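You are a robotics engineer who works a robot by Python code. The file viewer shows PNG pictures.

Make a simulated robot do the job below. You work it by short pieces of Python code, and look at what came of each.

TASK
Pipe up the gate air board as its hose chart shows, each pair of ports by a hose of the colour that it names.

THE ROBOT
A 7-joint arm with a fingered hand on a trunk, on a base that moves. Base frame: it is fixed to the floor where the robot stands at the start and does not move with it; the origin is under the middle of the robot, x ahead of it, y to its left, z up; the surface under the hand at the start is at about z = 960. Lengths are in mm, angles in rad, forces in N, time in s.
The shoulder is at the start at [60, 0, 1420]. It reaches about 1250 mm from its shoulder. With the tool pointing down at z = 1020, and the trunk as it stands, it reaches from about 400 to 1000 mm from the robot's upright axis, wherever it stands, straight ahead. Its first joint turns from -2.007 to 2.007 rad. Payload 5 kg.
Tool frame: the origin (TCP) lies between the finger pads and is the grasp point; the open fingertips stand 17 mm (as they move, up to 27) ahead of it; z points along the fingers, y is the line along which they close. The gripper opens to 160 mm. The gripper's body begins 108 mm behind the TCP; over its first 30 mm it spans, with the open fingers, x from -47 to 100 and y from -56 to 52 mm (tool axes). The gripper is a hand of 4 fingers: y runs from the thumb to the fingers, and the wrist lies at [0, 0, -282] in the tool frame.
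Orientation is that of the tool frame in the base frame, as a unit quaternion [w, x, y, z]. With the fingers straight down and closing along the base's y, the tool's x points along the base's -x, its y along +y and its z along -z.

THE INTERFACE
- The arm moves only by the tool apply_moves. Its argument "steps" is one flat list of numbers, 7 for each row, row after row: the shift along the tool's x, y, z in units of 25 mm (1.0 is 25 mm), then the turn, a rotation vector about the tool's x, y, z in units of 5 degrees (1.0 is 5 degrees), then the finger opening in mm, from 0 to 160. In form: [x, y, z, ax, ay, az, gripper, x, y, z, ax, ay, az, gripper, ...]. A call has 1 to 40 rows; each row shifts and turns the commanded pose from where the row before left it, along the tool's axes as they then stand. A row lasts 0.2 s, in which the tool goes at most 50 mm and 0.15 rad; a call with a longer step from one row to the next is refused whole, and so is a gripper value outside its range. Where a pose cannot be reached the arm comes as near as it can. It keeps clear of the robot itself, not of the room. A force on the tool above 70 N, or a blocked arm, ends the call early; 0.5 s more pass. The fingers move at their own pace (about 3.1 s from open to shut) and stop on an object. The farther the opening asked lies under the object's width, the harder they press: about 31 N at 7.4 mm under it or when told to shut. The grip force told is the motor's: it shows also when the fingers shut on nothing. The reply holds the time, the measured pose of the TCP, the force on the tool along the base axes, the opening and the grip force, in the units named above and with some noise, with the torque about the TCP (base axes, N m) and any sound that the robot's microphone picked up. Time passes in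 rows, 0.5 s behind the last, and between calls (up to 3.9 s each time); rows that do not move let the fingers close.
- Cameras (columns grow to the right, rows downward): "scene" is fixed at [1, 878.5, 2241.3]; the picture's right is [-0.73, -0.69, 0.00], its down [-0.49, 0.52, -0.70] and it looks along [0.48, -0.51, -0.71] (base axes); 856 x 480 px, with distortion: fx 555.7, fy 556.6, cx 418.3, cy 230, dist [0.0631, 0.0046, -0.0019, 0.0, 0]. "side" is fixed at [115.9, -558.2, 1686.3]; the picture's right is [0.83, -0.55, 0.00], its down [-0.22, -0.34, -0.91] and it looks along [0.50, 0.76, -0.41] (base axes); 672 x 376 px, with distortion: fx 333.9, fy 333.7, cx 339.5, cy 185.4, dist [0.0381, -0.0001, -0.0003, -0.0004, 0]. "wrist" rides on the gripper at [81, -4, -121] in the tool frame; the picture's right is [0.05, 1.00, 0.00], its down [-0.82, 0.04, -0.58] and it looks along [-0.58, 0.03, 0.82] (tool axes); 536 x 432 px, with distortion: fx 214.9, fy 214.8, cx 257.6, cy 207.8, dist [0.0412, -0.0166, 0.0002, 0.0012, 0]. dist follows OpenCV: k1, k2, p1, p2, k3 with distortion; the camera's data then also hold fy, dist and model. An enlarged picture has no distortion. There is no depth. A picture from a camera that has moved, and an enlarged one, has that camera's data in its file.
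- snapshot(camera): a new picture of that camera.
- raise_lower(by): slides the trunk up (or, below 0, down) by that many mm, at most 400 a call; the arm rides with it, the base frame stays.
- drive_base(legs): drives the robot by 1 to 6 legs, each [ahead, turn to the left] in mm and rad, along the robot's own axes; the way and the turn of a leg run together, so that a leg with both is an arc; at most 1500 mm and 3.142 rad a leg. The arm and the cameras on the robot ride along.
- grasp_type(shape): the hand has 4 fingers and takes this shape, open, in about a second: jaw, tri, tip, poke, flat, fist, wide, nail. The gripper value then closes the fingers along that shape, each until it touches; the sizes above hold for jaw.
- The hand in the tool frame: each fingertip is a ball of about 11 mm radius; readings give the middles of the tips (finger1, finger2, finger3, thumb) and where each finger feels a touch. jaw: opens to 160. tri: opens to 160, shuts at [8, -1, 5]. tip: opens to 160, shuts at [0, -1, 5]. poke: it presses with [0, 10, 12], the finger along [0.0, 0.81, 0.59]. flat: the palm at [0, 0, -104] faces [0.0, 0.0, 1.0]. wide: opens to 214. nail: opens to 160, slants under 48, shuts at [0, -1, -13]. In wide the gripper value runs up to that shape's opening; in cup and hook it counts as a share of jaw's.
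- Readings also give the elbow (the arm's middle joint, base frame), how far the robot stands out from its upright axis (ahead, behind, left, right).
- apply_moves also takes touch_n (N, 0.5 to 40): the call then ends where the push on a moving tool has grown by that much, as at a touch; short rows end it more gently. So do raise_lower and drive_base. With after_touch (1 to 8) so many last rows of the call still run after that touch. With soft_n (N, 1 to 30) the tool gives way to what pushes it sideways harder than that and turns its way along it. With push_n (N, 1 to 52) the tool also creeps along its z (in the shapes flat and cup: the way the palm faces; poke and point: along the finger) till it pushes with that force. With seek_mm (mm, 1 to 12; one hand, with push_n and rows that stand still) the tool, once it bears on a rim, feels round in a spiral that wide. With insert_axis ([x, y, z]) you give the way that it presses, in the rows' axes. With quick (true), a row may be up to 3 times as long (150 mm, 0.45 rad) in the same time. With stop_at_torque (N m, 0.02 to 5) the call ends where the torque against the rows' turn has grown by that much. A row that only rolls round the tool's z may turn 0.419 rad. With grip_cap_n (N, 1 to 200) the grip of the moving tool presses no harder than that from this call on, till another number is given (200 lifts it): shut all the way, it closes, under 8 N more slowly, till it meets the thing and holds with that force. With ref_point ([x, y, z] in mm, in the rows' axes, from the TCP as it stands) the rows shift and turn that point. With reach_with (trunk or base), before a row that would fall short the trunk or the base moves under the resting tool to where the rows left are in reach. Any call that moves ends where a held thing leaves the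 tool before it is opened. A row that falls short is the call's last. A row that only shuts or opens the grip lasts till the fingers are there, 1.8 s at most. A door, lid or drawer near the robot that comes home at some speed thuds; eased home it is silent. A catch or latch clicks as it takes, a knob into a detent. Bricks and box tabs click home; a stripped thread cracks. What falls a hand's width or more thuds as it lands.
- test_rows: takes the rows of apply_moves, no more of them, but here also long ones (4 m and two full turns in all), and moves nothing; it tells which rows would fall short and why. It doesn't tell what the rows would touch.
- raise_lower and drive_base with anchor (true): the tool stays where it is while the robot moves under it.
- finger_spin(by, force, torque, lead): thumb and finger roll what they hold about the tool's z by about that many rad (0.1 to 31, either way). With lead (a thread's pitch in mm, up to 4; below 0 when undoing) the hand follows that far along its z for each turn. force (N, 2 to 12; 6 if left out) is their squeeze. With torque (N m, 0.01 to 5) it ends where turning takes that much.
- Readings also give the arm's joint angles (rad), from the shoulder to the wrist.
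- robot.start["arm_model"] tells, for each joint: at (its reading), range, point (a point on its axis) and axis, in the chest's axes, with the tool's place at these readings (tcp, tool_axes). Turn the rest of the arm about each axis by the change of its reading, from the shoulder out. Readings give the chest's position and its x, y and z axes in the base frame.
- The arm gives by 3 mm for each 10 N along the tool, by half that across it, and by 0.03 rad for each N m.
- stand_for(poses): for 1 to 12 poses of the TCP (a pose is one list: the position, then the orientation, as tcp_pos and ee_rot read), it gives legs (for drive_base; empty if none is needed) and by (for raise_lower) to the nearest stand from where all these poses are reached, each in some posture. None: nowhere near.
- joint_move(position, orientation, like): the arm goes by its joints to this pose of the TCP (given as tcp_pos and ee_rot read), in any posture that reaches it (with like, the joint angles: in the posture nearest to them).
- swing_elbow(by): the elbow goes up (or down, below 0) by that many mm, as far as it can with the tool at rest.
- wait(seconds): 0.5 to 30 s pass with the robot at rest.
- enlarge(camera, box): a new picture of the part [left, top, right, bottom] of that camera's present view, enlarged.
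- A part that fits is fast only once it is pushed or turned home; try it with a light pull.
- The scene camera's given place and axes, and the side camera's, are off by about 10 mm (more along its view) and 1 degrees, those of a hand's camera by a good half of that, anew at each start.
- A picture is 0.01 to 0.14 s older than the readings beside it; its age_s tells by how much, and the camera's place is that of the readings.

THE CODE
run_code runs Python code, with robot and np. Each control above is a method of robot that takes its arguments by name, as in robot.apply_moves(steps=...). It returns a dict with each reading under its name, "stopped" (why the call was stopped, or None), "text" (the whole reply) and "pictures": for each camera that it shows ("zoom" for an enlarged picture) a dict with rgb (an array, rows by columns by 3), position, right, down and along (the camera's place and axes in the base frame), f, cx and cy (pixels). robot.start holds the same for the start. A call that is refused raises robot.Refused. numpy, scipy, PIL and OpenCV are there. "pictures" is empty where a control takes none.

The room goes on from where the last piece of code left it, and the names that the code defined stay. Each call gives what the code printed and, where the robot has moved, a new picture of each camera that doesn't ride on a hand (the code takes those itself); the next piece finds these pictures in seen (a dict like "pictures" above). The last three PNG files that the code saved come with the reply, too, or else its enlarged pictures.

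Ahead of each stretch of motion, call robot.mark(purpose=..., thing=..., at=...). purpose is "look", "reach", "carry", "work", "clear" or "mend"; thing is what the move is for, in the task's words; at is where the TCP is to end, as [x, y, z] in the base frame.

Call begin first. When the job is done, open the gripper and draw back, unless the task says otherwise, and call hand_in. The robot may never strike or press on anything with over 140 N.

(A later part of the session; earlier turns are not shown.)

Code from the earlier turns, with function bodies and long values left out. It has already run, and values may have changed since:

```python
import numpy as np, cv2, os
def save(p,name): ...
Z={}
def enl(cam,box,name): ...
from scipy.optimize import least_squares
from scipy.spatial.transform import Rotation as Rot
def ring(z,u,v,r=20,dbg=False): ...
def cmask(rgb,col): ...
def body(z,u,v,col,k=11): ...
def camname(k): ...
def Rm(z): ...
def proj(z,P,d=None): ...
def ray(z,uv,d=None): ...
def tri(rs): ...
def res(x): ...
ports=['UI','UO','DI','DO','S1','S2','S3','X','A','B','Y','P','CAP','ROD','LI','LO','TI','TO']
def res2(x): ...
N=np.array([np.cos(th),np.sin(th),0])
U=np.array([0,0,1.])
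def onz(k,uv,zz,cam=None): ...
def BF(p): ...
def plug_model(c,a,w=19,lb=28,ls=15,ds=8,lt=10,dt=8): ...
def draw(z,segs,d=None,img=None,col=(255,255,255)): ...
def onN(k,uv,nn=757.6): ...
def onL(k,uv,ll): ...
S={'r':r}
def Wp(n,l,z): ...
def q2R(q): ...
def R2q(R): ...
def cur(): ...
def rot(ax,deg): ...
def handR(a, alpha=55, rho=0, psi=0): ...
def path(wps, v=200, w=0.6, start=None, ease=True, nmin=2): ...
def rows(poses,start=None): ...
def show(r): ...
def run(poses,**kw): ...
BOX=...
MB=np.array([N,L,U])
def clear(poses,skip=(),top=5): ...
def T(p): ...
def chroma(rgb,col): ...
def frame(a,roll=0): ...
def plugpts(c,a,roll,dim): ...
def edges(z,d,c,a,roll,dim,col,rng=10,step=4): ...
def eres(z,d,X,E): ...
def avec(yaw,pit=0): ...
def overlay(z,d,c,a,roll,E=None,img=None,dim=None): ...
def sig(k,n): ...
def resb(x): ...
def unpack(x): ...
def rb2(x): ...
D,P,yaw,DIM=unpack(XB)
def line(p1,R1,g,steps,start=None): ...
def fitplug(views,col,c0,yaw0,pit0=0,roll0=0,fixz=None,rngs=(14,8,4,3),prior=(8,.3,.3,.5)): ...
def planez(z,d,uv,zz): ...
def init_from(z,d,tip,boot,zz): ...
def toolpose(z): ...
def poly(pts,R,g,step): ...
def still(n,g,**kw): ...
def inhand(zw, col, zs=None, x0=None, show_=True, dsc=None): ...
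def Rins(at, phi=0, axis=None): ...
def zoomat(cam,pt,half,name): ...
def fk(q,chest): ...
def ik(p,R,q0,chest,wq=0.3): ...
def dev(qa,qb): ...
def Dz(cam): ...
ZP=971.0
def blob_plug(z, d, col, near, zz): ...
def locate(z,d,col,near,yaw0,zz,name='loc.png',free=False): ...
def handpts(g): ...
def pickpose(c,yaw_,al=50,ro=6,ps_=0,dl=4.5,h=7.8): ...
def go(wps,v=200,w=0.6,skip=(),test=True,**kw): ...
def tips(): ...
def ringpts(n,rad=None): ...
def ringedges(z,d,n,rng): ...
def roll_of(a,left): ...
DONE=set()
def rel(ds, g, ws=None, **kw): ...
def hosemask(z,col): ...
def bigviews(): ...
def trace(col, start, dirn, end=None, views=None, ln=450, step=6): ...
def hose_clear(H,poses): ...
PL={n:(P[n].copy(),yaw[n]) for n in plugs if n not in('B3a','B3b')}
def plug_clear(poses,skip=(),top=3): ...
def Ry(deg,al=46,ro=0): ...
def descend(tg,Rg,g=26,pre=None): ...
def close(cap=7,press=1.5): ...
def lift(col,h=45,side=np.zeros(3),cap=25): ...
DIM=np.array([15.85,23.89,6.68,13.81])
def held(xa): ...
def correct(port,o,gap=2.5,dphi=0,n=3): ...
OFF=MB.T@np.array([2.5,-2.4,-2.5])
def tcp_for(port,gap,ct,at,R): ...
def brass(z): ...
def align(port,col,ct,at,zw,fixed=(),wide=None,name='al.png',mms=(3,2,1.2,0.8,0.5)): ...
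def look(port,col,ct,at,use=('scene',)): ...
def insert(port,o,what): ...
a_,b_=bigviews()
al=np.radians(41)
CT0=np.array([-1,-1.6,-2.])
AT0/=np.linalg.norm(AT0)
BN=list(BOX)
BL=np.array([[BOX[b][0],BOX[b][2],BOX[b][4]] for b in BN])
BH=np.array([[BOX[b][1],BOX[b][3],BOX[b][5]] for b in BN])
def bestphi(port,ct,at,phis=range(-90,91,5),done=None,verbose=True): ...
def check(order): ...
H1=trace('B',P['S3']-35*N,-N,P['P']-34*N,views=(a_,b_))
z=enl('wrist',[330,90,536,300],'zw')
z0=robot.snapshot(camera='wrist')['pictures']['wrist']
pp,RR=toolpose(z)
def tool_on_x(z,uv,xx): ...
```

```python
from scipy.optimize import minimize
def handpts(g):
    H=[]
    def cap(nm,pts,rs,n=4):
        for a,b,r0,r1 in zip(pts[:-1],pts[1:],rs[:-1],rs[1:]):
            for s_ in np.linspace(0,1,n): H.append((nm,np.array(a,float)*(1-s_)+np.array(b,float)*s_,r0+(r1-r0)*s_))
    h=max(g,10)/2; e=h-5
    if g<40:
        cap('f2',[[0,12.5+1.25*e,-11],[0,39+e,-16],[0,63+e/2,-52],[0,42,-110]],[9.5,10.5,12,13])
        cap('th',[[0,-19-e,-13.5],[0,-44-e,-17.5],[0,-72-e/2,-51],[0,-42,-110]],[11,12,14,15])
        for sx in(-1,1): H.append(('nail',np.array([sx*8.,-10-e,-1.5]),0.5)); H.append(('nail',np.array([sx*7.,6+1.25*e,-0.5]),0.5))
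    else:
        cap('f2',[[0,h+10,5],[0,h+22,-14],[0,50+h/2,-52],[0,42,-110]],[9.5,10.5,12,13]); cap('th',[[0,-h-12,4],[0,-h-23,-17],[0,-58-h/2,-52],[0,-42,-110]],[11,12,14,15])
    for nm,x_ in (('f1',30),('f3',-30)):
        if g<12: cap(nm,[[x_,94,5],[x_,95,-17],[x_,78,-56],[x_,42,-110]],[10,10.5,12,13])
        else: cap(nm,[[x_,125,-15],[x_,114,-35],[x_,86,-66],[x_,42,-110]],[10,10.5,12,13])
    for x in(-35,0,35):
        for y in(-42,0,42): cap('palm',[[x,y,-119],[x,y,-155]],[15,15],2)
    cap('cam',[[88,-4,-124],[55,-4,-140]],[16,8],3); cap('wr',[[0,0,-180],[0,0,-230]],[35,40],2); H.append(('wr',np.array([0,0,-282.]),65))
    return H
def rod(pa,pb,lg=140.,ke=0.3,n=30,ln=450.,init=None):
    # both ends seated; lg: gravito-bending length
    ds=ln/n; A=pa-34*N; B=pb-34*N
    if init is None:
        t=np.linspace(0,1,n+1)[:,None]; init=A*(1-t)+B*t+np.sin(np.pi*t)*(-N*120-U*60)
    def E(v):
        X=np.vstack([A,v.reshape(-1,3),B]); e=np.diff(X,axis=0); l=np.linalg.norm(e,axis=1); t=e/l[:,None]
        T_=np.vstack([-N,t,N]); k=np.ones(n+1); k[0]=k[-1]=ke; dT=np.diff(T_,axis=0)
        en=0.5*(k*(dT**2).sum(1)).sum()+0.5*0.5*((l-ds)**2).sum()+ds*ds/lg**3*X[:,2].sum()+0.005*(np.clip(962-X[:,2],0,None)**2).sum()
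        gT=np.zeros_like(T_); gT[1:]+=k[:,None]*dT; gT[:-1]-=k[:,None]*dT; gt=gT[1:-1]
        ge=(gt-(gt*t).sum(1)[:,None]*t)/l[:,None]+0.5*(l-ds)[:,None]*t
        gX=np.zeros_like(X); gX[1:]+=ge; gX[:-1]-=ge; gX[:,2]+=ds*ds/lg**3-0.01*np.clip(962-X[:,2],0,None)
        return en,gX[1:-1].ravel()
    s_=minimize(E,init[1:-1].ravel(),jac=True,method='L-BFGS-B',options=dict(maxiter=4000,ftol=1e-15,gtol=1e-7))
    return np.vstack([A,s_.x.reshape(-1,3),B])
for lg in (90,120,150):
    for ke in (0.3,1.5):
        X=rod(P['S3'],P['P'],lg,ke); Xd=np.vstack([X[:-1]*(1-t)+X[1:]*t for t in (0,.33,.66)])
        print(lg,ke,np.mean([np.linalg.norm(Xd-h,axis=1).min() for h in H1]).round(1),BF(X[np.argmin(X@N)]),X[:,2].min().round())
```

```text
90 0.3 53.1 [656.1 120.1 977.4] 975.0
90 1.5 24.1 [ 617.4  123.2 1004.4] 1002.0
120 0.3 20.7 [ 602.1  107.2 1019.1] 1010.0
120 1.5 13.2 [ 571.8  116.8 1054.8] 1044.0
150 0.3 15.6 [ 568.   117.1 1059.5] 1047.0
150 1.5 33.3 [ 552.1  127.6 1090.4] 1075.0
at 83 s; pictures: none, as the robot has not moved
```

```python
import itertools
PAIRS=[('S1','UI'),('S2','DI'),('X','UO'),('DO','Y'),('A','LI'),('LO','ROD'),('B','TI'),('TO','CAP')]
LOOP={pr:rod(P[pr[0]],P[pr[1]],125,0.8) for pr in PAIRS}; LOOP['S3','P']=H1
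PH=np.arange(-90,91,3); rem=[n for pr in PAIRS for n in pr]; ch=np.array(S['r']['chest position'])
HP=handpts(0)+handpts(20); C=np.array([h[1] for h in HP]); rr_=np.array([h[2] for h in HP]); own=np.array([h[0]=='nail' or (h[0] in('th','f2') and h[1][2]>-20) for h in HP])
CB={};CP={};CL={};IKOK={}
for n in rem:
    cb=[];cp={m:[] for m in ports if m!=n};cl={k:[] for k in LOOP}; ok=[]
    for ph in PH:
        R=Rins(AT0,ph); p=tcp_for(n,-15,CT0,AT0,R)-OFF; w_=p+C@R.T; q=w_@MB.T
        d=np.maximum(BL[None]-q[:,None],q[:,None]-BH[None]); dd=np.where(d.max(2)>0,np.linalg.norm(np.maximum(d,0),axis=2),d.max(2))-rr_[:,None]; dd[own]=99; cb.append(dd.min())
        for m in cp:
            e=q-MB@P[m]; rad=np.hypot(e[:,1],e[:,2])
            cp[m].append((np.minimum(np.hypot(np.clip(rad-8.7,0,None),np.clip(-e[:,0]-24,0,None)),np.hypot(np.clip(rad-4,0,None),np.clip(-e[:,0]-35,0,None)))-rr_).min())
        for k,X in LOOP.items(): cl[k].append((np.linalg.norm(w_[:,None]-X[None],axis=2)-rr_[:,None]).min())
    CB[n]=np.array(cb);CP[n]={m:np.array(v) for m,v in cp.items()};CL[n]={k:np.array(v) for k,v in cl.items()}
    lim=[]
    for sgn in(-1,1):
        q=np.array([-.3,1,0,2.1,0,-.8,1.65]); last=0
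        for ph in range(0,91,10):
            R=Rins(AT0,sgn*ph); q,e=ik(tcp_for(n,0,CT0,AT0,R),R,q,ch,wq=0.6)
            if e>0.5 or abs(q[2])>0.45 or abs(q[6])>2.97: break
            last=sgn*ph
        lim.append(last)
    IKOK[n]=(PH>=lim[0]-3)&(PH<=lim[1]+3); print(n,lim,end='; ')
def portscore(n,done,loops):
    c=CB[n].copy()
    for m in done: c=np.minimum(c,CP[n][m])
    pen=np.zeros(len(PH))
    for k in loops: pen+=np.clip(6-CL[n][k],0,15)
    cost=np.clip(8-c,0,None)**2+0.8*pen+(np.abs(PH)/45.)**2*2+1e3*(~IKOK[n]); i=cost.argmin()
    return cost[i],int(PH[i]),round(float(c[i]),1),round(float(pen[i]))
def evalorder(order,base=None):
    done=list(DONE); loops=[k for k in LOOP if k[0] in DONE and k[1] in DONE]; tot=0; out=[]
    for pr in order:
        opts=[]
        for a,b in (pr,pr[::-1]):
            s1=portscore(a,done,loops); s2=portscore(b,done+[a],loops); opts.append((s1[0]+s2[0],(a,)+s1[1:],(b,)+s2[1:]))
        o=min(opts); tot+=o[0]; out.append(o[1:]); done+=list(pr); loops.append(pr)
    return tot,out
from functools import lru_cache
@lru_cache(None)
def stepcost(ds,pr):
    done=list(DONE)+[n for k in ds for n in k]; loops=[('S3','P')]+list(ds)
    return min(portscore(a,done,loops)[0]+portscore(b,done+[a],loops)[0] for a,b in (pr,pr[::-1]))
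res_=sorted((sum(stepcost(frozenset(o[:i]),o[i]) for i in range(8)),o) for o in itertools.permutations(PAIRS))
print()
for t,o in res_[:3]: print(round(t),evalorder(o)[1])
for first in PAIRS:
    t,o=next(x for x in res_ if x[1][0]==first); print(round(t),[ '-'.join(p) for p in o])
```

```text
S1 [-70, 90]; UI [-70, 90]; S2 [-70, 90]; DI [-70, 90]; X [-70, 90]; UO [-70, 90]; DO [-70, 90]; Y [-70, 90]; A [-70, 90]; LI [-60, 90]; LO [-50, 90]; ROD [-50, 90]; B [-70, 90]; TI [-60, 90]; TO [-60, 90]; CAP [-60, 90]; 
283 [(('DI', -30, 2.4, 0), ('S2', -51, 6.9, 6)), (('DO', 42, -1.2, 0), ('Y', -72, 0.4, 0)), (('B', 12, 7.1, 0), ('TI', -48, 8.5, 0)), (('A', 84, 7.6, 4), ('LI', 36, 3.6, 0)), (('S1', -72, 7.5, 33), ('UI', 39, 7.7, 0)), (('UO', -18, 9.2, 0), ('X', -72, 7.5, 26)), (('CAP', 24, 9.6, 0), ('TO', -15, 8.1, 0)), (('LO', -15, 8.2, 0), ('ROD', 0, 9.7, 0))]
283 [(('B', 12, 7.1, 0), ('TI', -48, 8.5, 0)), (('DI', -30, 2.4, 0), ('S2', -51, 6.9, 6)), (('DO', 42, -1.2, 0), ('Y', -72, 0.4, 0)), (('A', 84, 7.6, 4), ('LI', 36, 3.6, 0)), (('S1', -72, 7.5, 33), ('UI', 39, 7.7, 0)), (('UO', -18, 9.2, 0), ('X', -72, 7.5, 26)), (('CAP', 24, 9.6, 0), ('TO', -15, 8.1, 0)), (('LO', -15, 8.2, 0), ('ROD', 0, 9.7, 0))]
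283 [(('DI', -30, 2.4, 0), ('S2', -51, 6.9, 6)), (('B', 12, 7.1, 0), ('TI', -48, 8.5, 0)), (('DO', 42, -1.2, 0), ('Y', -72, 0.4, 0)), (('A', 84, 7.6, 4), ('LI', 36, 3.6, 0)), (('S1', -72, 7.5, 33), ('UI', 39, 7.7, 0)), (('UO', -18, 9.2, 0), ('X', -72, 7.5, 26)), (('CAP', 24, 9.6, 0), ('TO', -15, 8.1, 0)), (('LO', -15, 8.2, 0), ('ROD', 0, 9.7, 0))]
299 ['S1-UI', 'B-TI', 'S2-DI', 'DO-Y', 'A-LI', 'X-UO', 'TO-CAP', 'LO-ROD']
283 ['S2-DI', 'DO-Y', 'B-TI', 'A-LI', 'S1-UI', 'X-UO', 'TO-CAP', 'LO-ROD']
411 ['X-UO', 'DO-Y', 'S2-DI', 'B-TI', 'A-LI', 'S1-UI', 'TO-CAP', 'LO-ROD']
313 ['DO-Y', 'S2-DI', 'B-TI', 'A-LI', 'S1-UI', 'X-UO', 'TO-CAP', 'LO-ROD']
299 ['A-LI', 'B-TI', 'S2-DI', 'S1-UI', 'DO-Y', 'X-UO', 'TO-CAP', 'LO-ROD']
303 ['LO-ROD', 'B-TI', 'S2-DI', 'DO-Y', 'A-LI', 'S1-UI', 'X-UO', 'TO-CAP']
283 ['B-TI', 'S2-DI', 'DO-Y', 'A-LI', 'S1-UI', 'X-UO', 'TO-CAP', 'LO-ROD']
311 ['TO-CAP', 'B-TI', 'S2-DI', 'DO-Y', 'A-LI', 'S1-UI', 'X-UO', 'LO-ROD']
at 83 s; pictures: none, as the robot has not moved
```

```python
for n in rem:
    c=CB[n].copy()
    for m in DONE: c=np.minimum(c,CP[n][m])
    s_=[]
    for i,ph in enumerate(PH):
        if c[i]>1 and IKOK[n][i] and (i%2==0 or c[i]<6):
            blk=[m+('%.0f'%CP[n][m][i]) for m in rem if m!=n and CP[n][m][i]<3]
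            s_.append('%d:%.0f%s'%(ph,c[i],'('+','.join(blk)+')' if blk else ''))
    print(n,' '.join(s_))
```

```text
S1 -72:8 -66:5 -63:2
UI -36:1(UO-5) -33:3(UO-7) -30:2(UO-8) -27:1(UO-10) 36:4 42:11 48:17 54:17 60:17 66:17 72:15 78:14 84:13 90:13
S2 -72:7 -66:7 -60:7(X-3) -54:7(X-14) -48:4(X-8) -45:2(X-1) 33:1(S1-9,DO-0) 36:5(S1-7,DO-5) 39:2(S1-5,DO-7)
DI -33:2(DO-7) -30:2(DO-8) -27:1(UO3,DO-10)
X -72:7 -66:3 72:2 75:2 78:3 81:3 84:3(DO2) 87:2(DO2) 90:2
UO -72:3(DO-2) -66:8 -63:4 -24:1 -18:11 -12:13 -6:13(UI-1) 0:13(UI-6) 6:13(UI-11) 12:13(UI-12) 18:13(UI-13) 24:13(UI-13) 30:13(UI-10) 36:13(UI-7) 42:14(UI-1) 48:15 54:16 60:17 66:16 72:15 78:14 84:13 90:13
DO 30:7(DI-10,UO0) 36:6(DI-7,UO-3) 39:4(DI-4,UO-6)
Y 
A 81:6(CAP1) 84:8 90:8(DO-4)
LI 36:4
LO -48:14 -42:14 -36:14 -30:14 -24:14 -18:10 -12:8 -6:8(LI1) 0:8(LI-3) 6:8(LI-7) 12:8(LI-10,ROD-7) 18:8(LI-13,ROD-9) 24:8(LI-13,ROD0) 30:8(LI-10) 36:8(LI-6) 42:9(LI-0) 48:5 51:2
ROD -48:4 -42:13 -36:15 -30:15 -24:12 -18:12 -12:13 -6:12 0:10 6:9 12:7 18:7 24:11 30:14 36:14 42:15 48:16 54:18 60:20 66:19 72:10 78:8 84:8 90:8
B -48:1(Y-10) -45:5(Y-10) -42:5(Y-10) -39:4(Y-10) 9:2(A-12) 12:7(A-12) 15:5(A-12) 18:4(A-12) 21:5(A-12) 24:4(A-12)
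TI -60:14 -54:14 -48:8 -42:4(TO0)
TO -60:14 -54:14 -48:14 -42:14 -36:14 -30:14 -24:14 -18:8 -12:8 -6:8(TI1) 0:8(TI-3) 6:8(TI-7) 12:8(TI-10) 18:8(TI-13) 24:8(LI2,TI-13) 30:8(LI1,LO0,TI-10) 33:6(LO0,TI-8) 36:2(LO-3,TI-6)
CAP 21:5 24:10 30:18 36:19 42:19 48:20 54:22 60:19 66:17 72:15 78:14 84:14 90:14
at 83 s; pictures: none, as the robot has not moved
```

```python
def tables(alpha,PH):
    al=np.radians(alpha); at=np.array([np.cos(al),-0.02,np.sin(al)]); at/=np.linalg.norm(at); CB={};CP={}
    for n in rem:
        cb=[];cp={m:[] for m in ports if m!=n}
        for ph in PH:
            R=Rins(at,ph); p=tcp_for(n,-15,CT0,at,R)-OFF; q=(p+C@R.T)@MB.T
            d=np.maximum(BL[None]-q[:,None],q[:,None]-BH[None]); dd=np.where(d.max(2)>0,np.linalg.norm(np.maximum(d,0),axis=2),d.max(2))-rr_[:,None]; dd[own]=99; cb.append(dd.min())
            for m in cp:
                e=q-MB@P[m]; rad=np.hypot(e[:,1],e[:,2])
                cp[m].append((np.minimum(np.hypot(np.clip(rad-8.7,0,None),np.clip(-e[:,0]-24,0,None)),np.hypot(np.clip(rad-4,0,None),np.clip(-e[:,0]-35,0,None)))-rr_).min())
        CB[n]=np.array(cb);CP[n]={m:np.array(v) for m,v in cp.items()}
    return CB,CP
PH2=np.arange(-93,136,3)
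for alpha in (41,48):
    cb,cp=tables(alpha,PH2); print('alpha',alpha)
    for n in ['DI','DO','X','Y','A','B','LI','S1','S2']:
        c=cb[n].copy()
        for m in DONE: c=np.minimum(c,cp[n][m])
        print(n,' '.join('%d:%.0f%s'%(ph,c[i],(lambda b:'('+','.join(b)+')' if b else '')([m+('%.0f'%cp[n][m][i]) for m in rem if m!=n and cp[n][m][i]<2])) for i,ph in enumerate(PH2) if c[i]>-0.5 and (i%2==0 or c[i]<6)))
for n,ph in [('Y',-85),('X',-80),('DI',120),('A',85)]:
    p_,R_=cur(); R=Rins(AT0,ph); ps=[(p_-60*N,R_,26),(tcp_for(n,50,CT0,AT0,R),Rins(AT0,(ph-53)/2),26),(tcp_for(n,50,CT0,AT0,R),R,26),(tcp_for(n,-14,CT0,AT0,R),R,26)]
    print(n,ph,robot.test_rows(steps=rows(ps))['text'].split('\n')[0])
```

```text
alpha 41
DI -33:2(DO-7) -30:2(DO-8) -27:1(DO-10) -24:-0(DO-11) -15:-0(DO-10) -12:0(DO-10) -9:0(DO-9) -6:-0(DO-8) 108:4(UI-2) 111:9(UI0) 117:13 123:13 129:12 135:8
DO 27:1(DI-11,UO2) 33:7(DI-9,UO0) 36:6(DI-7,UO-3) 39:4(DI-4,UO-6) 42:0(DI-1,UO-7)
X -93:7(Y-9) -87:7(Y-7) -81:7 -75:7 -69:7 -66:3 -63:1 69:1 72:2 75:2 78:3 81:3 84:3(DO2) 87:2 90:2 93:1 96:1 99:3 102:6 105:8 111:5 114:1 123:-0(S2-9)
Y -93:8 -87:8 -81:8 -75:4 -72:0
A 78:1(CAP-1) 81:6(CAP1) 87:8(DO2) 93:8(DO-7) 99:8(DO-4) 105:4 108:2
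B -93:8(LI-7) -87:6 -84:4 -81:2 -48:1(Y-10) -45:5(Y-10) -42:5(Y-10) -39:4(Y-10) -36:-0(Y-10) 9:2(A-12) 15:5(A-12) 18:4(A-12) 21:5(A-12) 24:4(A-12) 27:1(A-10) 108:0(CAP2) 111:3(CAP1) 114:-0(CAP1)
LI 33:1 36:4 39:-0 114:1 117:5 120:2
S1 -93:9 -87:10 -81:9 -75:8 -69:7 -66:5 -63:2 -60:0 -57:0 105:1(DI-3) 111:11(DI2) 117:19 123:15 129:6
S2 -93:10 -87:12 -81:12 -75:9 -69:7 -63:7 -57:7(X-9) -51:7(X-13) -48:4(X-8) -45:2(X-1) 33:1(S1-9,DO-0) 36:5(S1-7,DO-5) 39:2(S1-5,DO-7)
alpha 48
DI -33:3(DO-4) -30:2(DO-6) -27:1(DO-8) -24:-0(DO-10) -18:0(DO-11) -15:1(DO-11) -12:1(DO-10) -9:1(DO-9) -6:1(DO-8) -3:-0(DO-7) 105:2(UI-6) 111:13(UI-3) 117:16 123:16 129:12 135:9
DO 27:2(DI-9) 33:14(DI-6) 39:7(DI-1) 42:4(DI1,UO1) 45:2(UO-0)
X -93:16(Y-5) -87:16(Y-2) -81:16 -75:12 -69:10 -63:6 -60:4 -57:1 66:1 69:2 72:3 75:3 78:3 81:3 84:3 87:2 90:2 93:1 96:2 99:5 105:13 111:6 114:2 123:2(S2-1)
Y -93:16 -87:16 -81:16 -75:7 -72:3 -30:-0(LI-4,B-10)
A 78:4(CAP-2) 81:9(CAP-1) 87:16 93:13(DO1) 99:8 102:6 105:3 108:1
B -93:13(LI1) -87:9 -81:5 -78:4 -75:2 -51:1(Y-11) -48:4(Y-11) -45:5(Y-10) -42:5(Y-10) -39:7(Y-10) -36:3(Y-10) 9:4(A-12) 15:8(A-12) 21:6(A-12) 24:4(A-11) 27:2(A-9) 105:0(CAP1) 108:3(CAP1) 111:6(CAP-1) 114:4(CAP-1) 117:2(CAP0)
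LI -36:2(LO-2) 33:3 36:5 39:0 114:2 117:6 120:6 123:2
S1 -93:9 -87:11 -81:11 -75:13 -69:15 -63:13 -57:8 -54:5 -51:2 -48:0 -45:0 105:4(DI-6) 111:15(DI-1) 117:16 123:15 129:5
S2 -93:10 -87:12 -81:12 -75:13 -69:16 -63:16 -57:14(X-1) -51:9(X-4) -45:4 -42:2 -39:-0 30:0(S1-7) 33:4(S1-6) 39:5(S1-2,DO1) 42:2(S10,DO0) 45:0(DO-3)
Y -85 every row is in reach
X -80 every row is in reach
DI 120 every row is in reach
A 85 every row is in reach
at 83 s; pictures: scene, side
```

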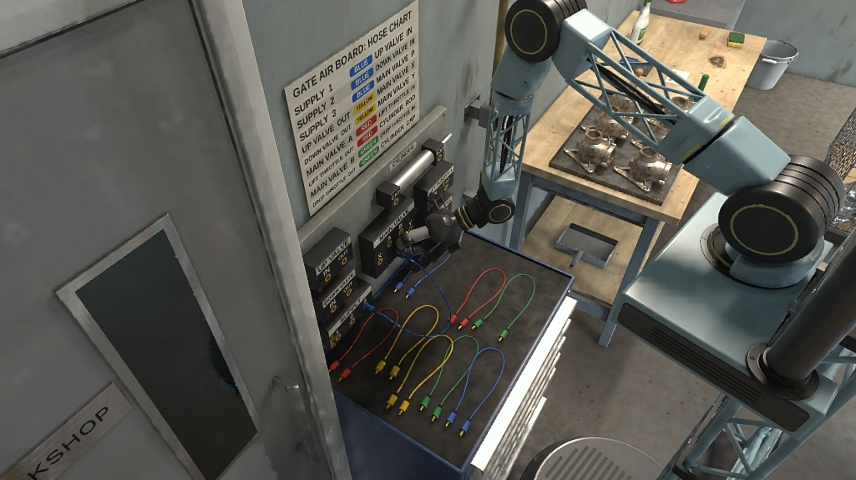

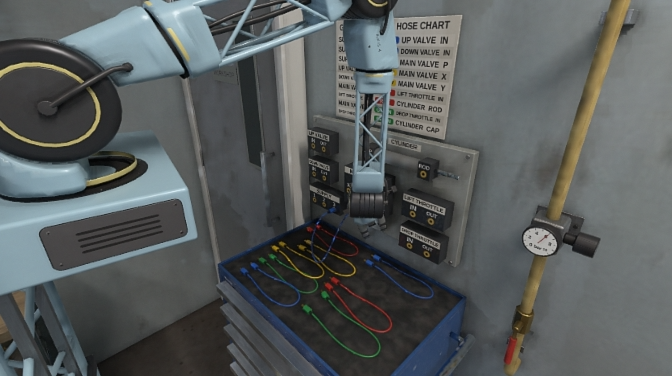

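```python
def refresh(names_,cam='scene'):
    for n in names_:
        c,y_=PL[n]; z=zoomat(cam,c,36 if cam=='scene' else 24,'tmp'); os.remove('tmp.png'); print(n,end=' ')
        x=locate(z,D[cam],n[0],np.array([c[0],c[1],ZP]),y_,ZP,name=None); PL[n]=(x[:3],x[3])
PL['G2a']=(onz('va',(501,258),ZP,'scene') if Z.update(va=a_) is None else 0,np.radians(75)); PL['G2b']=(onz('va',(551,277),ZP,'scene'),np.pi/2)
refresh(['Y1a','Y1b','Y2a','Y2b','G1a','G1b','B1a','B1b','R2a','R2b','G2a','G2b','R1a','R1b','B2a','B2b'])
c,y_=PL['Y1b']
for ps_ in (0,10,14,18,22):
    tg,Rg=pickpose(c,y_,al=54,ro=7.3,ps_=ps_,dl=4.5); print(ps_,plug_clear([(tg,Rg,25)],skip=['Y1b']))
```

```text
Y1a plug [681.6 272.7 971.2] yaw 94.8 pitch -0.3 roll 3.0 inl 84 103
Y1b plug [634.  275.9 992.4] yaw 97.0 pitch 1.5 roll 2.5 inl 93 105
Y2a plug [596.5 341.6 987.8] yaw 93.1 pitch 1.9 roll 1.4 inl 104 108
Y2b plug [568.  332.1 971.2] yaw 93.5 pitch 0.1 roll 5.6 inl 97 108
G1a plug [530.8 294.8 971. ] yaw 91.7 pitch -0.3 roll -5.5 inl 99 109
G1b plug [494.  302.5 971. ] yaw 94.0 pitch -0.1 roll -4.2 inl 101 109
B1a plug [457.9 296.  971. ] yaw 89.8 pitch 0.1 roll -1.0 inl 110 113
B1b plug [418.4 295.8 971. ] yaw 90.2 pitch 2.2 roll -1.5 inl 99 106
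R2a plug [599.   47.4 971.1] yaw 90.3 pitch -0.8 roll 5.8 inl 71 73
R2b plug [566.   41.7 971.1] yaw 82.2 pitch -0.8 roll 0.6 inl 94 94
G2a plug [532.1  22.5 971. ] yaw 74.8 pitch -0.3 roll -10.4 inl 82 91
G2b plug [457.8  16.9 971. ] yaw 88.1 pitch 0.2 roll -3.6 inl 87 89
R1a plug [782.7 336.  971. ] yaw 85.2 pitch 0.4 roll 0.6 inl 80 90
R1b plug [743.4 338.9 971.2] yaw 85.6 pitch 2.0 roll -2.6 inl 92 106
B2a plug [789.   30.5 971. ] yaw 91.3 pitch -0.5 roll -0.2 inl 80 85
B2b plug [748.7  30.2 971. ] yaw 91.0 pitch -0.3 roll -0.5 inl 80 87
0 [((-2.8, 0), ('f2', 'Y1a')), ((19.5, 0), ('nail', 'Y1a')), ((29.9, 0), ('wr', 'P'))]
10 [((-2.9, 0), ('f2', 'Y1a')), ((18.8, 0), ('nail', 'Y1a')), ((27.3, 0), ('th', 'G1a'))]
14 [((-2.8, 0), ('f2', 'Y1a')), ((18.8, 0), ('nail', 'Y1a')), ((23.3, 0), ('th', 'G1a'))]
18 [((-2.1, 0), ('f2', 'Y1a')), ((18.6, 0), ('nail', 'Y1a')), ((19.1, 0), ('th', 'G1a'))]
22 [((-0.9, 0), ('f2', 'Y1a')), ((15.6, 0), ('th', 'G1a')), ((18.4, 0), ('nail', 'Y1a'))]
at 83 s; pictures: 226_zoom.png, 227_zoom.png, 228_zoom.png
```

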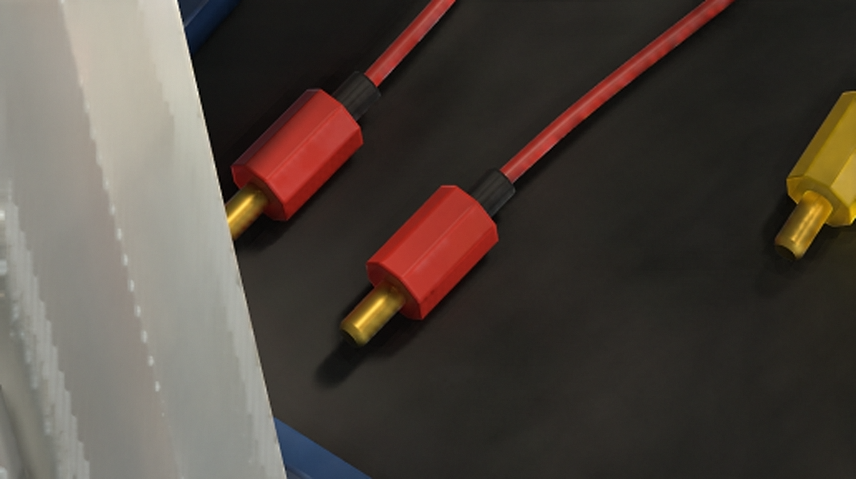

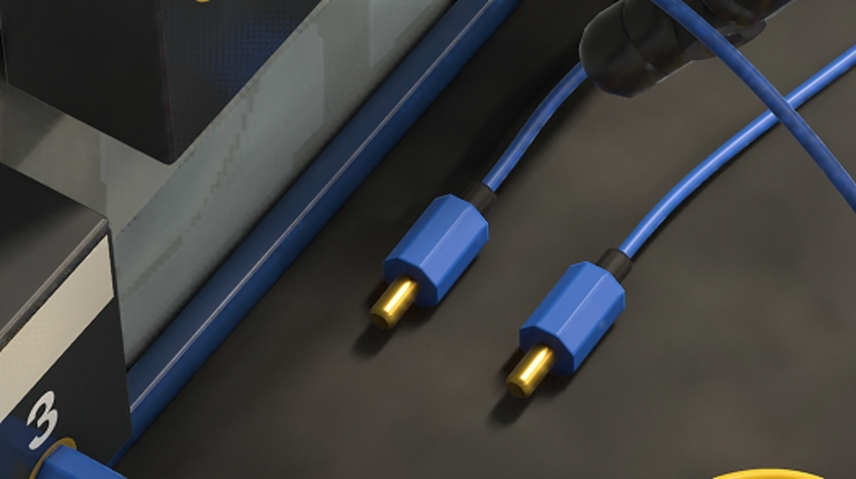

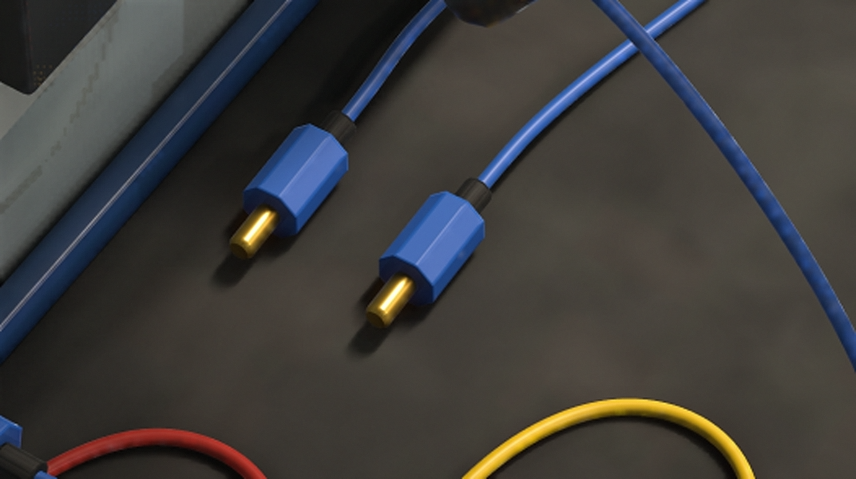

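```python
def fitplug(views,col,c0,yaw0,pit0=0,roll0=0,fixz=None,rngs=(14,8,4,3),prior=(8,.3,.3,.5)):
    x0=np.array([*c0,yaw0,pit0,roll0],float); x=x0.copy(); sg=np.array([prior[0]]*3+list(prior[1:]))
    if fixz is not None: x0[2]=x[2]=fixz; sg[2]=0.2; sg[4]=0.01
    for rng in rngs:
        Es=[edges(z,d,x[:3],avec(x[3],x[4]),x[5],DIM,col,rng) for z,d in views]
        def f(x):
            X=plugpts(x[:3],avec(x[3],x[4]),x[5],DIM); r=np.concatenate([eres(z,d,X,E)/0.8 for (z,d),E in zip(views,Es)])
            return np.concatenate([r/(1+r*r)**0.4,(x-x0)/sg])
        s_=least_squares(f,x,x_scale=[1,1,1,.03,.03,.05]); x=s_.x
    rs=f(x)[:-6]
    return x,Es,dict(n=len(rs))
PL['Y1b']=(P['Y1b'],yaw['Y1b']); PL['Y2a']=(P['Y2a'],yaw['Y2a']); refresh(['Y1b','Y2a'])
c,y_=PL['Y1b']
for ps_ in (0,10,14,18,22):
    tg,Rg=pickpose(c,y_,al=54,ro=7.3,ps_=ps_,dl=4.5); print(ps_,plug_clear([(tg,Rg,25)],skip=['Y1b']))
tg,Rg=pickpose(c,y_,al=54,ro=7.3,ps_=16,dl=4.5); clear([(tg,Rg,25)],top=6)
```

```text
Y1b plug [641.7 266.  971. ] yaw 96.5 pitch -0.2 roll 4.9 inl 61 106
Y2a plug [602.1 334.8 971.1] yaw 92.5 pitch 0.2 roll 4.6 inl 94 110
0 [((-4.6, 0), ('f2', 'Y1a')), ((12.7, 0), ('nail', 'Y1a')), ((28.1, 0), ('wr', 'P'))]
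10 [((-2.9, 0), ('f2', 'Y1a')), ((12.1, 0), ('nail', 'Y1a')), ((38.3, 0), ('th', 'G1a'))]
14 [((-1.8, 0), ('f2', 'Y1a')), ((11.8, 0), ('nail', 'Y1a')), ((33.9, 0), ('th', 'G1a'))]
18 [((-0.5, 0), ('f2', 'Y1a')), ((11.7, 0), ('nail', 'Y1a')), ((29.4, 0), ('th', 'G1a'))]
22 [((0.6, 0), ('f2', 'Y1a')), ((11.8, 0), ('nail', 'Y1a')), ((25.3, 0), ('th', 'G1a'))]
[((-0.6, 0), ('f3', 'tray')), ((0.5, 0), ('th', 'tray')), ((0.6, 0), ('nail', 'tray')), ((8.5, 0), ('f2', 'tray')), ((29.8, 0), ('palm', 'tray')), ((35.9, 0), ('f3', 'rimB'))]
at 83 s; pictures: 229_zoom.png, 230_zoom.png
```

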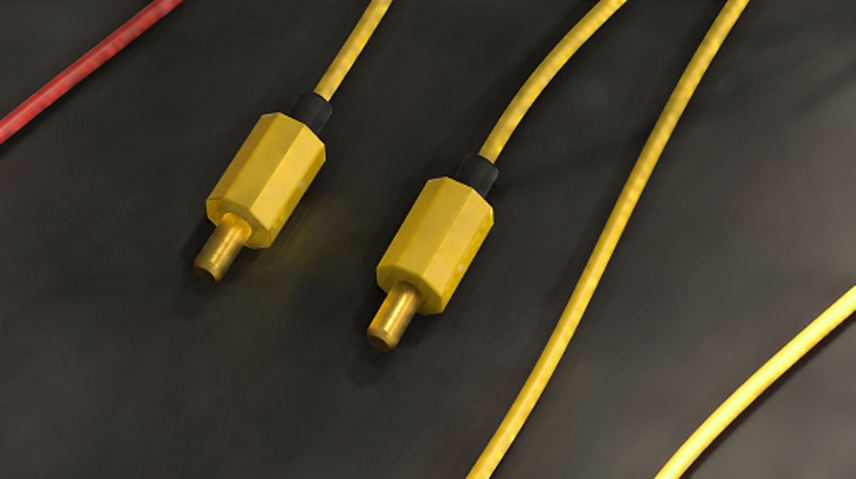

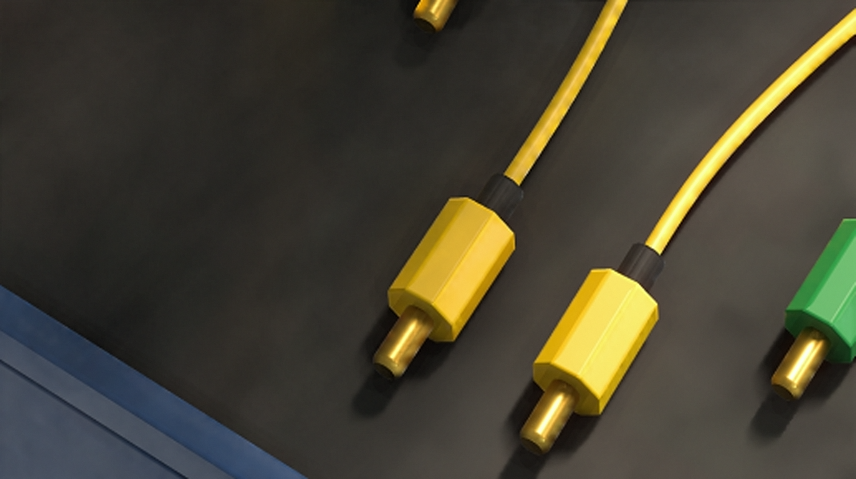

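```python
def release(what,g=24):
    F=-np.array(S['r']['ft_force'])@N; p_,R_=cur()
    robot.mark(purpose='clear',thing=what,at=(p_-30*N).round().tolist())
    b=float(np.clip(F*0.55,0,12)); r=rel([-0.5*b*N,-0.5*b*N,0*N],[0,0,g]); return r
def away(d=38):
    # out of the pinch's plane, on the palm's side of the plug
    p_,R_=cur(); v=-R_[:,2]; v=v-(v@N)*N; v/=np.linalg.norm(v); return p_-0.8*d*N+0.65*d*v,R_
r=release('blue plug in MAIN VALVE P')
xs=np.array([*c,y_]); tg,Rg=pickpose(c,y_,al=54,ro=7.3,ps_=17,dl=4.5)
pa,Ra=away(40); hov=tg+24*U
wps=[(pa,Ra,26),(Wp(640,70,1235),rot(U,18)@Rins(AT0,-25),26),(Wp(572,215,1150),Ry(62,50,5),26),(hov-68*N+35*U,Rg,26),(hov-52*N+5*U,Rg,26),(hov,Rg,26)]
ps=path(wps,v=190,w=0.65); print(len(ps),plug_clear(ps[1:]),[ (i,hose_clear(H1,[q])[0]) for i,q in enumerate(ps) if i%3==0])
robot.mark(purpose='reach',thing='plug of a yellow hose',at=tg.round().tolist())
r=go(wps,v=190,w=0.65)
zw=enl('wrist',[170,125,360,275],'zw')
x=locate(zw,D['wrist'],'Y',xs[:3],xs[3],970.5); tips()
```

```text
t 85.5 stop None tcpBF [ 750.9   74.2 1175.9] F [ 0.3 -0.5  0.5] w 24.9 gf 0.0 q [-0.01  1.16  0.04  1.98 -0.91 -1.04  2.68]
   fingertips: [[29.9, 123.5, -14.3], [-0.1, 22.6, -11.9], [-30.1, 119.7, -11.5], [0.0, -25.2, -14.0]]
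   joints allow a turn about the tool's z of: [2.618, -4.712]
22 [((12.3, 20), ('nail', 'Y1b')), ((18.1, 19), ('f2', 'Y1b')), ((18.4, 20), ('th', 'Y1b'))] [(0, ((18, 0, 75), 'nail')), (3, ((44, 0, 70), 'nail')), (6, ((72, 0, 68), 'nail')), (9, ((72, 0, 66), 'f2')), (12, ((10, 0, 65), 'f3')), (15, ((40, 0, 7), 'f3')), (18, ((-3, 0, 21), 'f3')), (21, ((-7, 0, 54), 'wr'))]
[((9.7, 0), ('nail', 'MAIN')), ((12.7, 0), ('th', 'MAIN')), ((14.5, 0), ('f2', 'MAIN'))]
t 90.5 stop None tcpBF [644.6 271.5 992.9] F [-0.3  0.3 -0.8] w 25.3 gf 0.2 q [-0.53  1.49 -0.23  1.7  -1.04 -1.17  1.51]
   fingertips: [[30.4, 124.9, -15.3], [-0.1, 22.6, -11.9], [-29.6, 119.4, -10.4], [0.0, -25.2, -14.0]]
   joints allow a turn about the tool's z of: [1.745, -2.618]
   err [-2.3  0.6  0.1] [0.11 0.44 0.36]
plug [642.6 266.6 970.6] yaw 96.9 pitch 0.1 roll 7.4 inl 74 82
tips [[763.7, 255.6, 1041.2], [664.2, 258.1, 1002.4], [758.9, 224.8, 989.4], [617.0, 264.9, 998.0]]
at 90 s; pictures: scene, side, zw.png, loc.png
```

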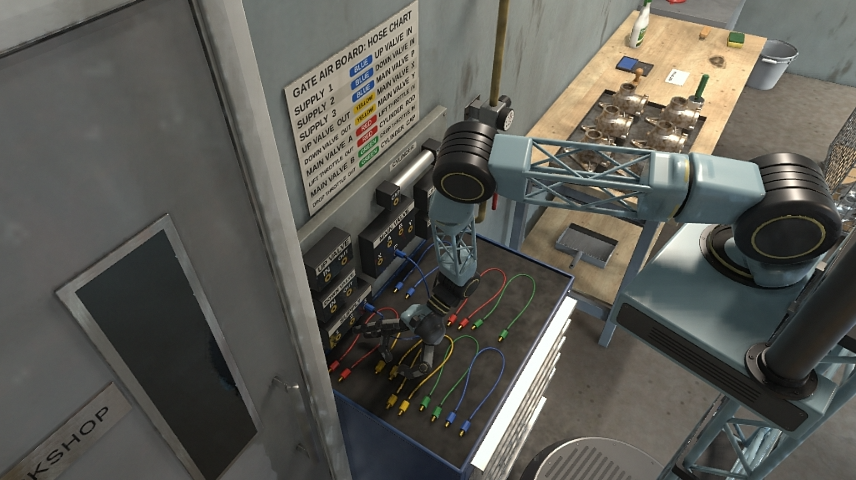

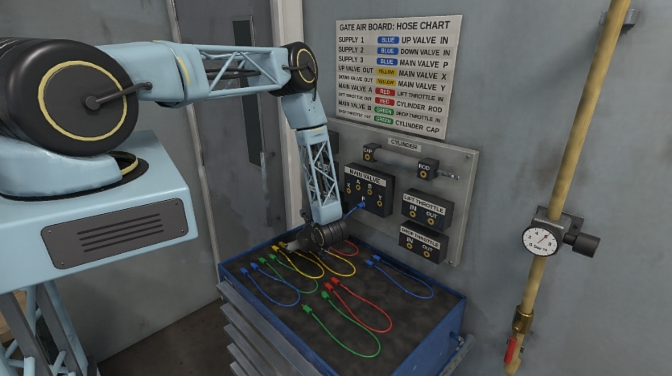

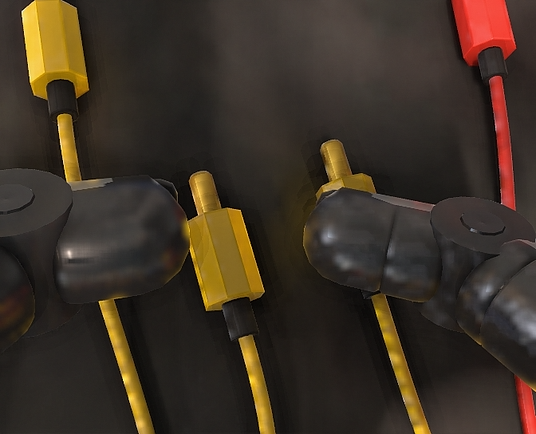

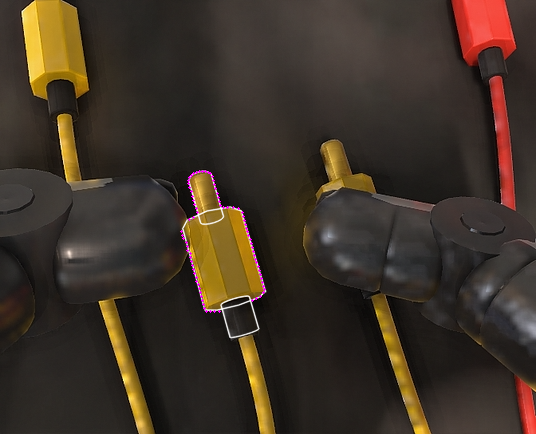

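```python
def land(x,zw,al=54,ro=7.3,ps_=0,dl=4.5,g=26,back=0,side=0.8):
    # relative to the hand camera's picture, so that the noise of the pose drops out
    pp,RR=toolpose(zw); tg,Rg=pickpose(x[:3],x[3],al=al,ro=ro,ps_=ps_,dl=dl)
    ah=avec(x[3]-np.radians(ps_)); d=tg+side*np.cross(U,ah)-pp-back*ah; h=0.5*(pp[2]+cur()[0][2])-tg[2]; d[2]=0
    w_=Rot.from_matrix(Rg@RR.T).as_rotvec(); w_=w_ if np.linalg.norm(w_)>np.radians(1.0) else 0*w_
    n=max(3,int(np.ceil(np.linalg.norm(w_)/0.06))); top=h-4.5; wl=np.array([1.5]*(n-1)+[0.4]); wl/=wl.sum(); wz=np.array([0.6]+[1]*(n-1)); wz/=wz.sum()
    ds=[d*a-top*b*U for a,b in zip(wl,wz)]; ws=[w_*a for a in wl]
    if back>0:
        m=int(np.ceil(back/4)); ds+=[back/m*ah-1.5/m*U]*m
    ds+=[-1.8*U]*6; ws+=[0*U]*(len(ds)-len(ws)); print('shift',(MB@d).round(1),'h %.1f'%h,'turn %.1f'%np.degrees(np.linalg.norm(w_)))
    r=rel(ds,g,ws,touch_n=5); tips(); return r
def low():
    p_,R_=cur(); t=[p_+R_@np.array(f) for f in S['r']['fingertips']]; return (t[1][2]+t[3][2])/2
def close(cap=9,press=1.5):
    r=rel([-press*U,0*U,0*U,0*U],[S['g'],0,0,0],grip_cap_n=cap); tips(); return r
r=land(x,zw,ps_=17)
enl('wrist',[190,135,340,255],'zw0'); print(low())
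if low()<978:
    r=close(); enl('wrist',[190,135,340,255],'zw')
```

```text
shift [2.  0.8 0. ] h 24.1 turn 0.0
t 93.1 stop stopped in row 8: the force on the tool changed by as much as was asked; the commanded pose now lies on the row's line, as far along as the tool got tcpBF [648.7 271.4 969.8] F [-0.1  0.3  2.8] w 25.3 gf 0.0 q [-0.53  1.56 -0.23  1.63 -1.02 -1.16  1.51]
   fingertips: [[30.4, 124.9, -15.3], [0.0, 24.2, -11.1], [-29.8, 124.3, -14.6], [-0.6, -25.7, -14.1]]
   touch: [-, -, [-37.8, 122.0, -7.8], -]
   joints allow a turn about the tool's z of: [1.745, -2.269]
   stopped in row 8: the force on the tool changed by as much as was asked; the commanded pose now lies on the row's line, as far along as the tool got
tips [[767.3, 255.9, 1019.2], [669.9, 258.5, 979.4], [766.8, 220.4, 970.5], [620.5, 264.5, 974.3]]
976.8461008309384
t 95.5 stop None tcpBF [649.  270.1 970.1] F [ 1.9 -2.   7.1] w 6.4 gf 9.2 q [-0.53  1.56 -0.23  1.64 -1.   -1.17  1.48]
   mean force: [1.88, -1.17, 6.32]
   fingertips: [[29.9, 100.7, 0.6], [0.1, 12.6, -11.8], [-30.0, 117.2, -7.6], [0.1, -20.0, -13.5]]
   touch: [-, [-2.7, 6.2, -4.0], [-36.3, 115.6, -3.1], [-3.2, -9.8, -2.9]]
   joints allow a turn about the tool's z of: [1.745, -2.269]
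tips [[746.8, 270.5, 1008.6], [658.5, 258.7, 978.9], [761.6, 225.1, 968.0], [626.4, 263.2, 975.1]]
at 95 s; pictures: scene, side, zw0.png, zw.png
```

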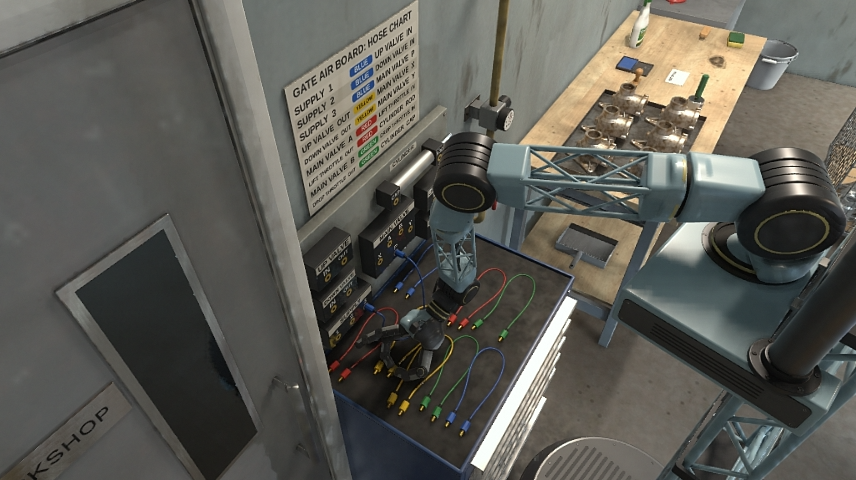

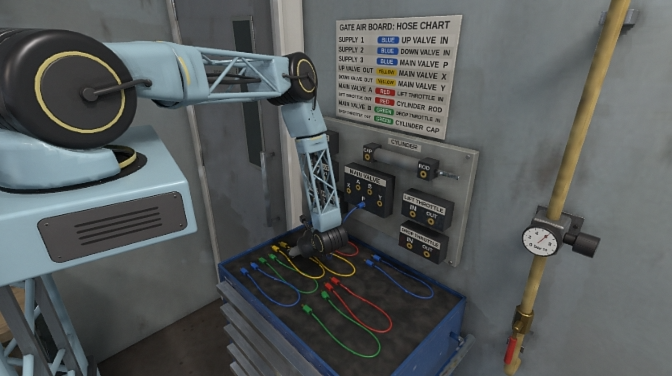

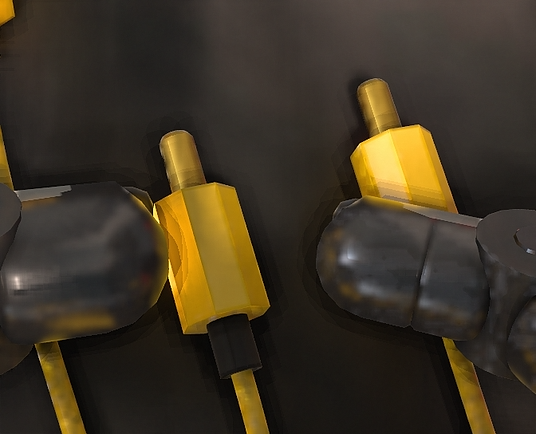

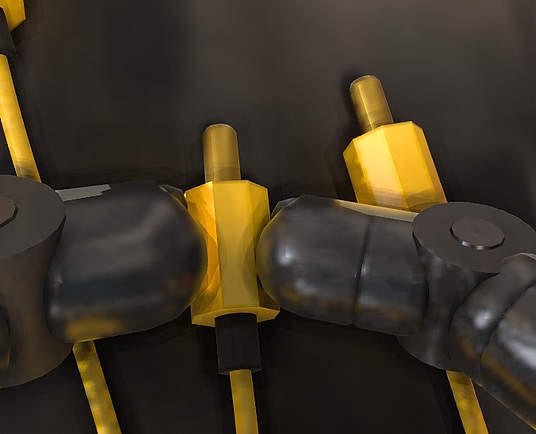

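```python
port='DO'; del PL['Y1b']
robot.mark(purpose='carry',thing='plug of the yellow hose, to DOWN VALVE OUT',at=(P[port]-8*N).round().tolist())
def lift(col,h=45,side=np.zeros(3),cap=25):
    r=rel([7*U,0.35*(h-7)*U+0.1*side,0.35*(h-7)*U+0.3*side,0.2*(h-7)*U+0.38*side,0.1*(h-7)*U+0.22*side],0,grip_cap_n=cap)
    if r['stopped']: raise RuntimeError('stopped')
    zw=enl('wrist',[205,160,305,240],'zw'); os.remove('zw.png'); al=np.radians(46)
    return inhand(zw,col,x0=(np.array([-0.5,-1.6,-2.5]),np.array([np.cos(al),0,np.sin(al)])))
ct,at=lift('Y',50,-65*N)
bestphi(port,ct,at,range(20,50,3)); bestphi(port,CT0,AT0,range(20,50,3));
```

```text
t 97.0 stop None tcpBF [ 586.1  272.7 1021.3] F [-0.4  0.2 -0.1] w 4.1 gf 11.3 q [-0.55  1.46 -0.21  1.87 -0.97 -1.22  1.38]
   fingertips: [[30.1, 91.4, 4.6], [0.1, 12.6, -11.8], [-30.0, 106.0, -1.7], [0.2, -18.0, -13.7]]
   touch: [-, [-2.7, 5.8, -3.1], -, [-3.0, -9.9, -1.8]]
   joints allow a turn about the tool's z of: [4.014, -2.618]
in hand c [-1.4 -0.7 -4.5] alpha 50.9 side -5.7 sd [0.  0.1 0.2] [0.1 0.3] off [0. 0. 0.] n 91 0
DO 20:1f1/MAIN 23:2f1/MAIN 26:5 29:9 32:10 35:10 38:11 41:11 44:8 47:4
DO 26:-2f1/MAIN 29:5 32:7 35:7 38:5 41:2f1/UP 44:-2f1/UP
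at 97 s; pictures: scene, side, ih.png
```

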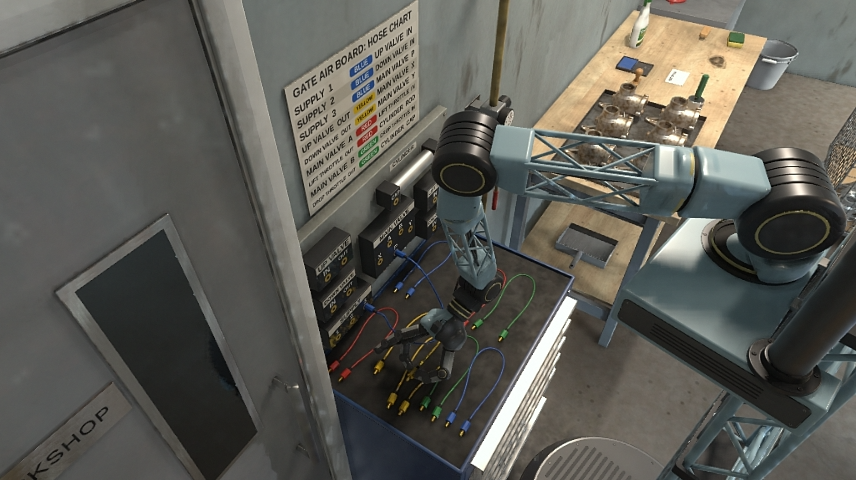

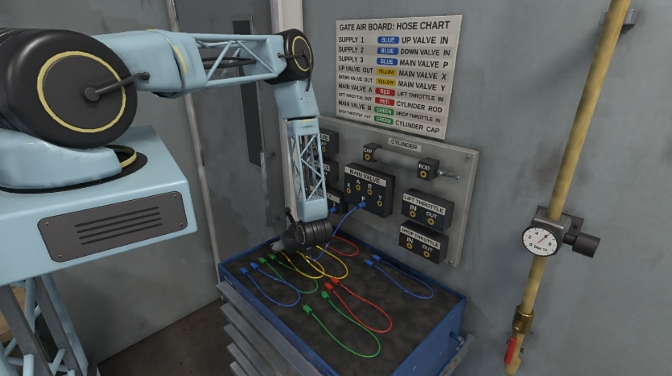

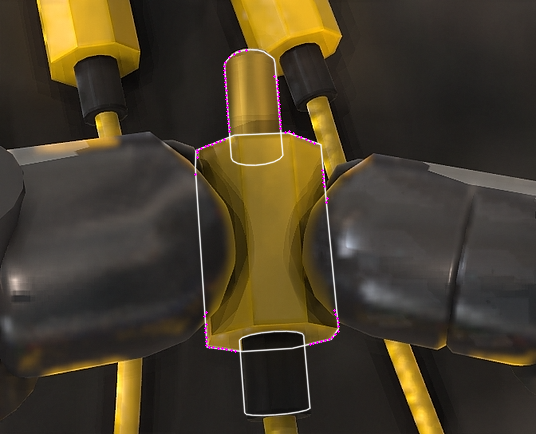

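```python
def mix(at,k=0.6): v=at*(1-k)+k*AT0; return v/np.linalg.norm(v)
phi=34; am=mix(at,0.5); Ri=Rins(am,phi); pre=tcp_for(port,9,ct,am,Ri)
p_,R_=cur()
wps=[(Wp(572,272,1110),rot(U,-8)@R_,0),(Wp(620,268,1200),rot(U,30)@Rins(am,22),0),(pre-32*N,Ri,0),(pre,Ri,0)]
r=go(wps,v=180,w=0.65)
o1,o2=look(port,'Y',ct,am,use=('side',))
a_,b_=bigviews(); save(a_,'va.png'); save(b_,'vb.png')
```

```text
[((21.4, 16), ('f1', 'MAIN')), ((22.2, 16), ('nail', 'DOWN')), ((25.3, 16), ('th', 'DOWN'))]
t 101.4 stop None tcpBF [ 729.5  263.4 1210.8] F [ 0.5  0.3 -0.9] w 3.7 gf 11.7 q [-1.03  1.1  -0.16  1.82  1.48 -0.79  0.58]
   fingertips: [[30.0, 92.8, 5.2], [-0.3, 12.9, -11.1], [-30.3, 94.4, 5.3], [0.2, -18.0, -13.7]]
   touch: [-, [-2.6, 6.0, -2.6], -, [-3.6, -9.9, -2.1]]
   joints allow a turn about the tool's z of: [2.443, -3.491]
   err [-0.4 -0.6 -2.8] [ 0.06  0.22 -0.1 ]
tip-port [-9.32 -4.26 -7.53] yaw 0.2 pitch -1.6 board off [ 1.3  0.8 -1. ] [(77, {'DO': 40}), (0, {'DI': 48, 'DO': 38, 'S1': 24, 'X': 48})]
tip-port [-9.09 -4.77 -8.29] yaw 0.1 pitch -1.9 board off [ 1.2  0.8 -0.9] [(76, {'DO': 39}), (0, {'DI': 48, 'DO': 38, 'S1': 24, 'X': 48}), (32, {})]
at 102 s; pictures: scene, side, al.png, va.png, vb.png
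```

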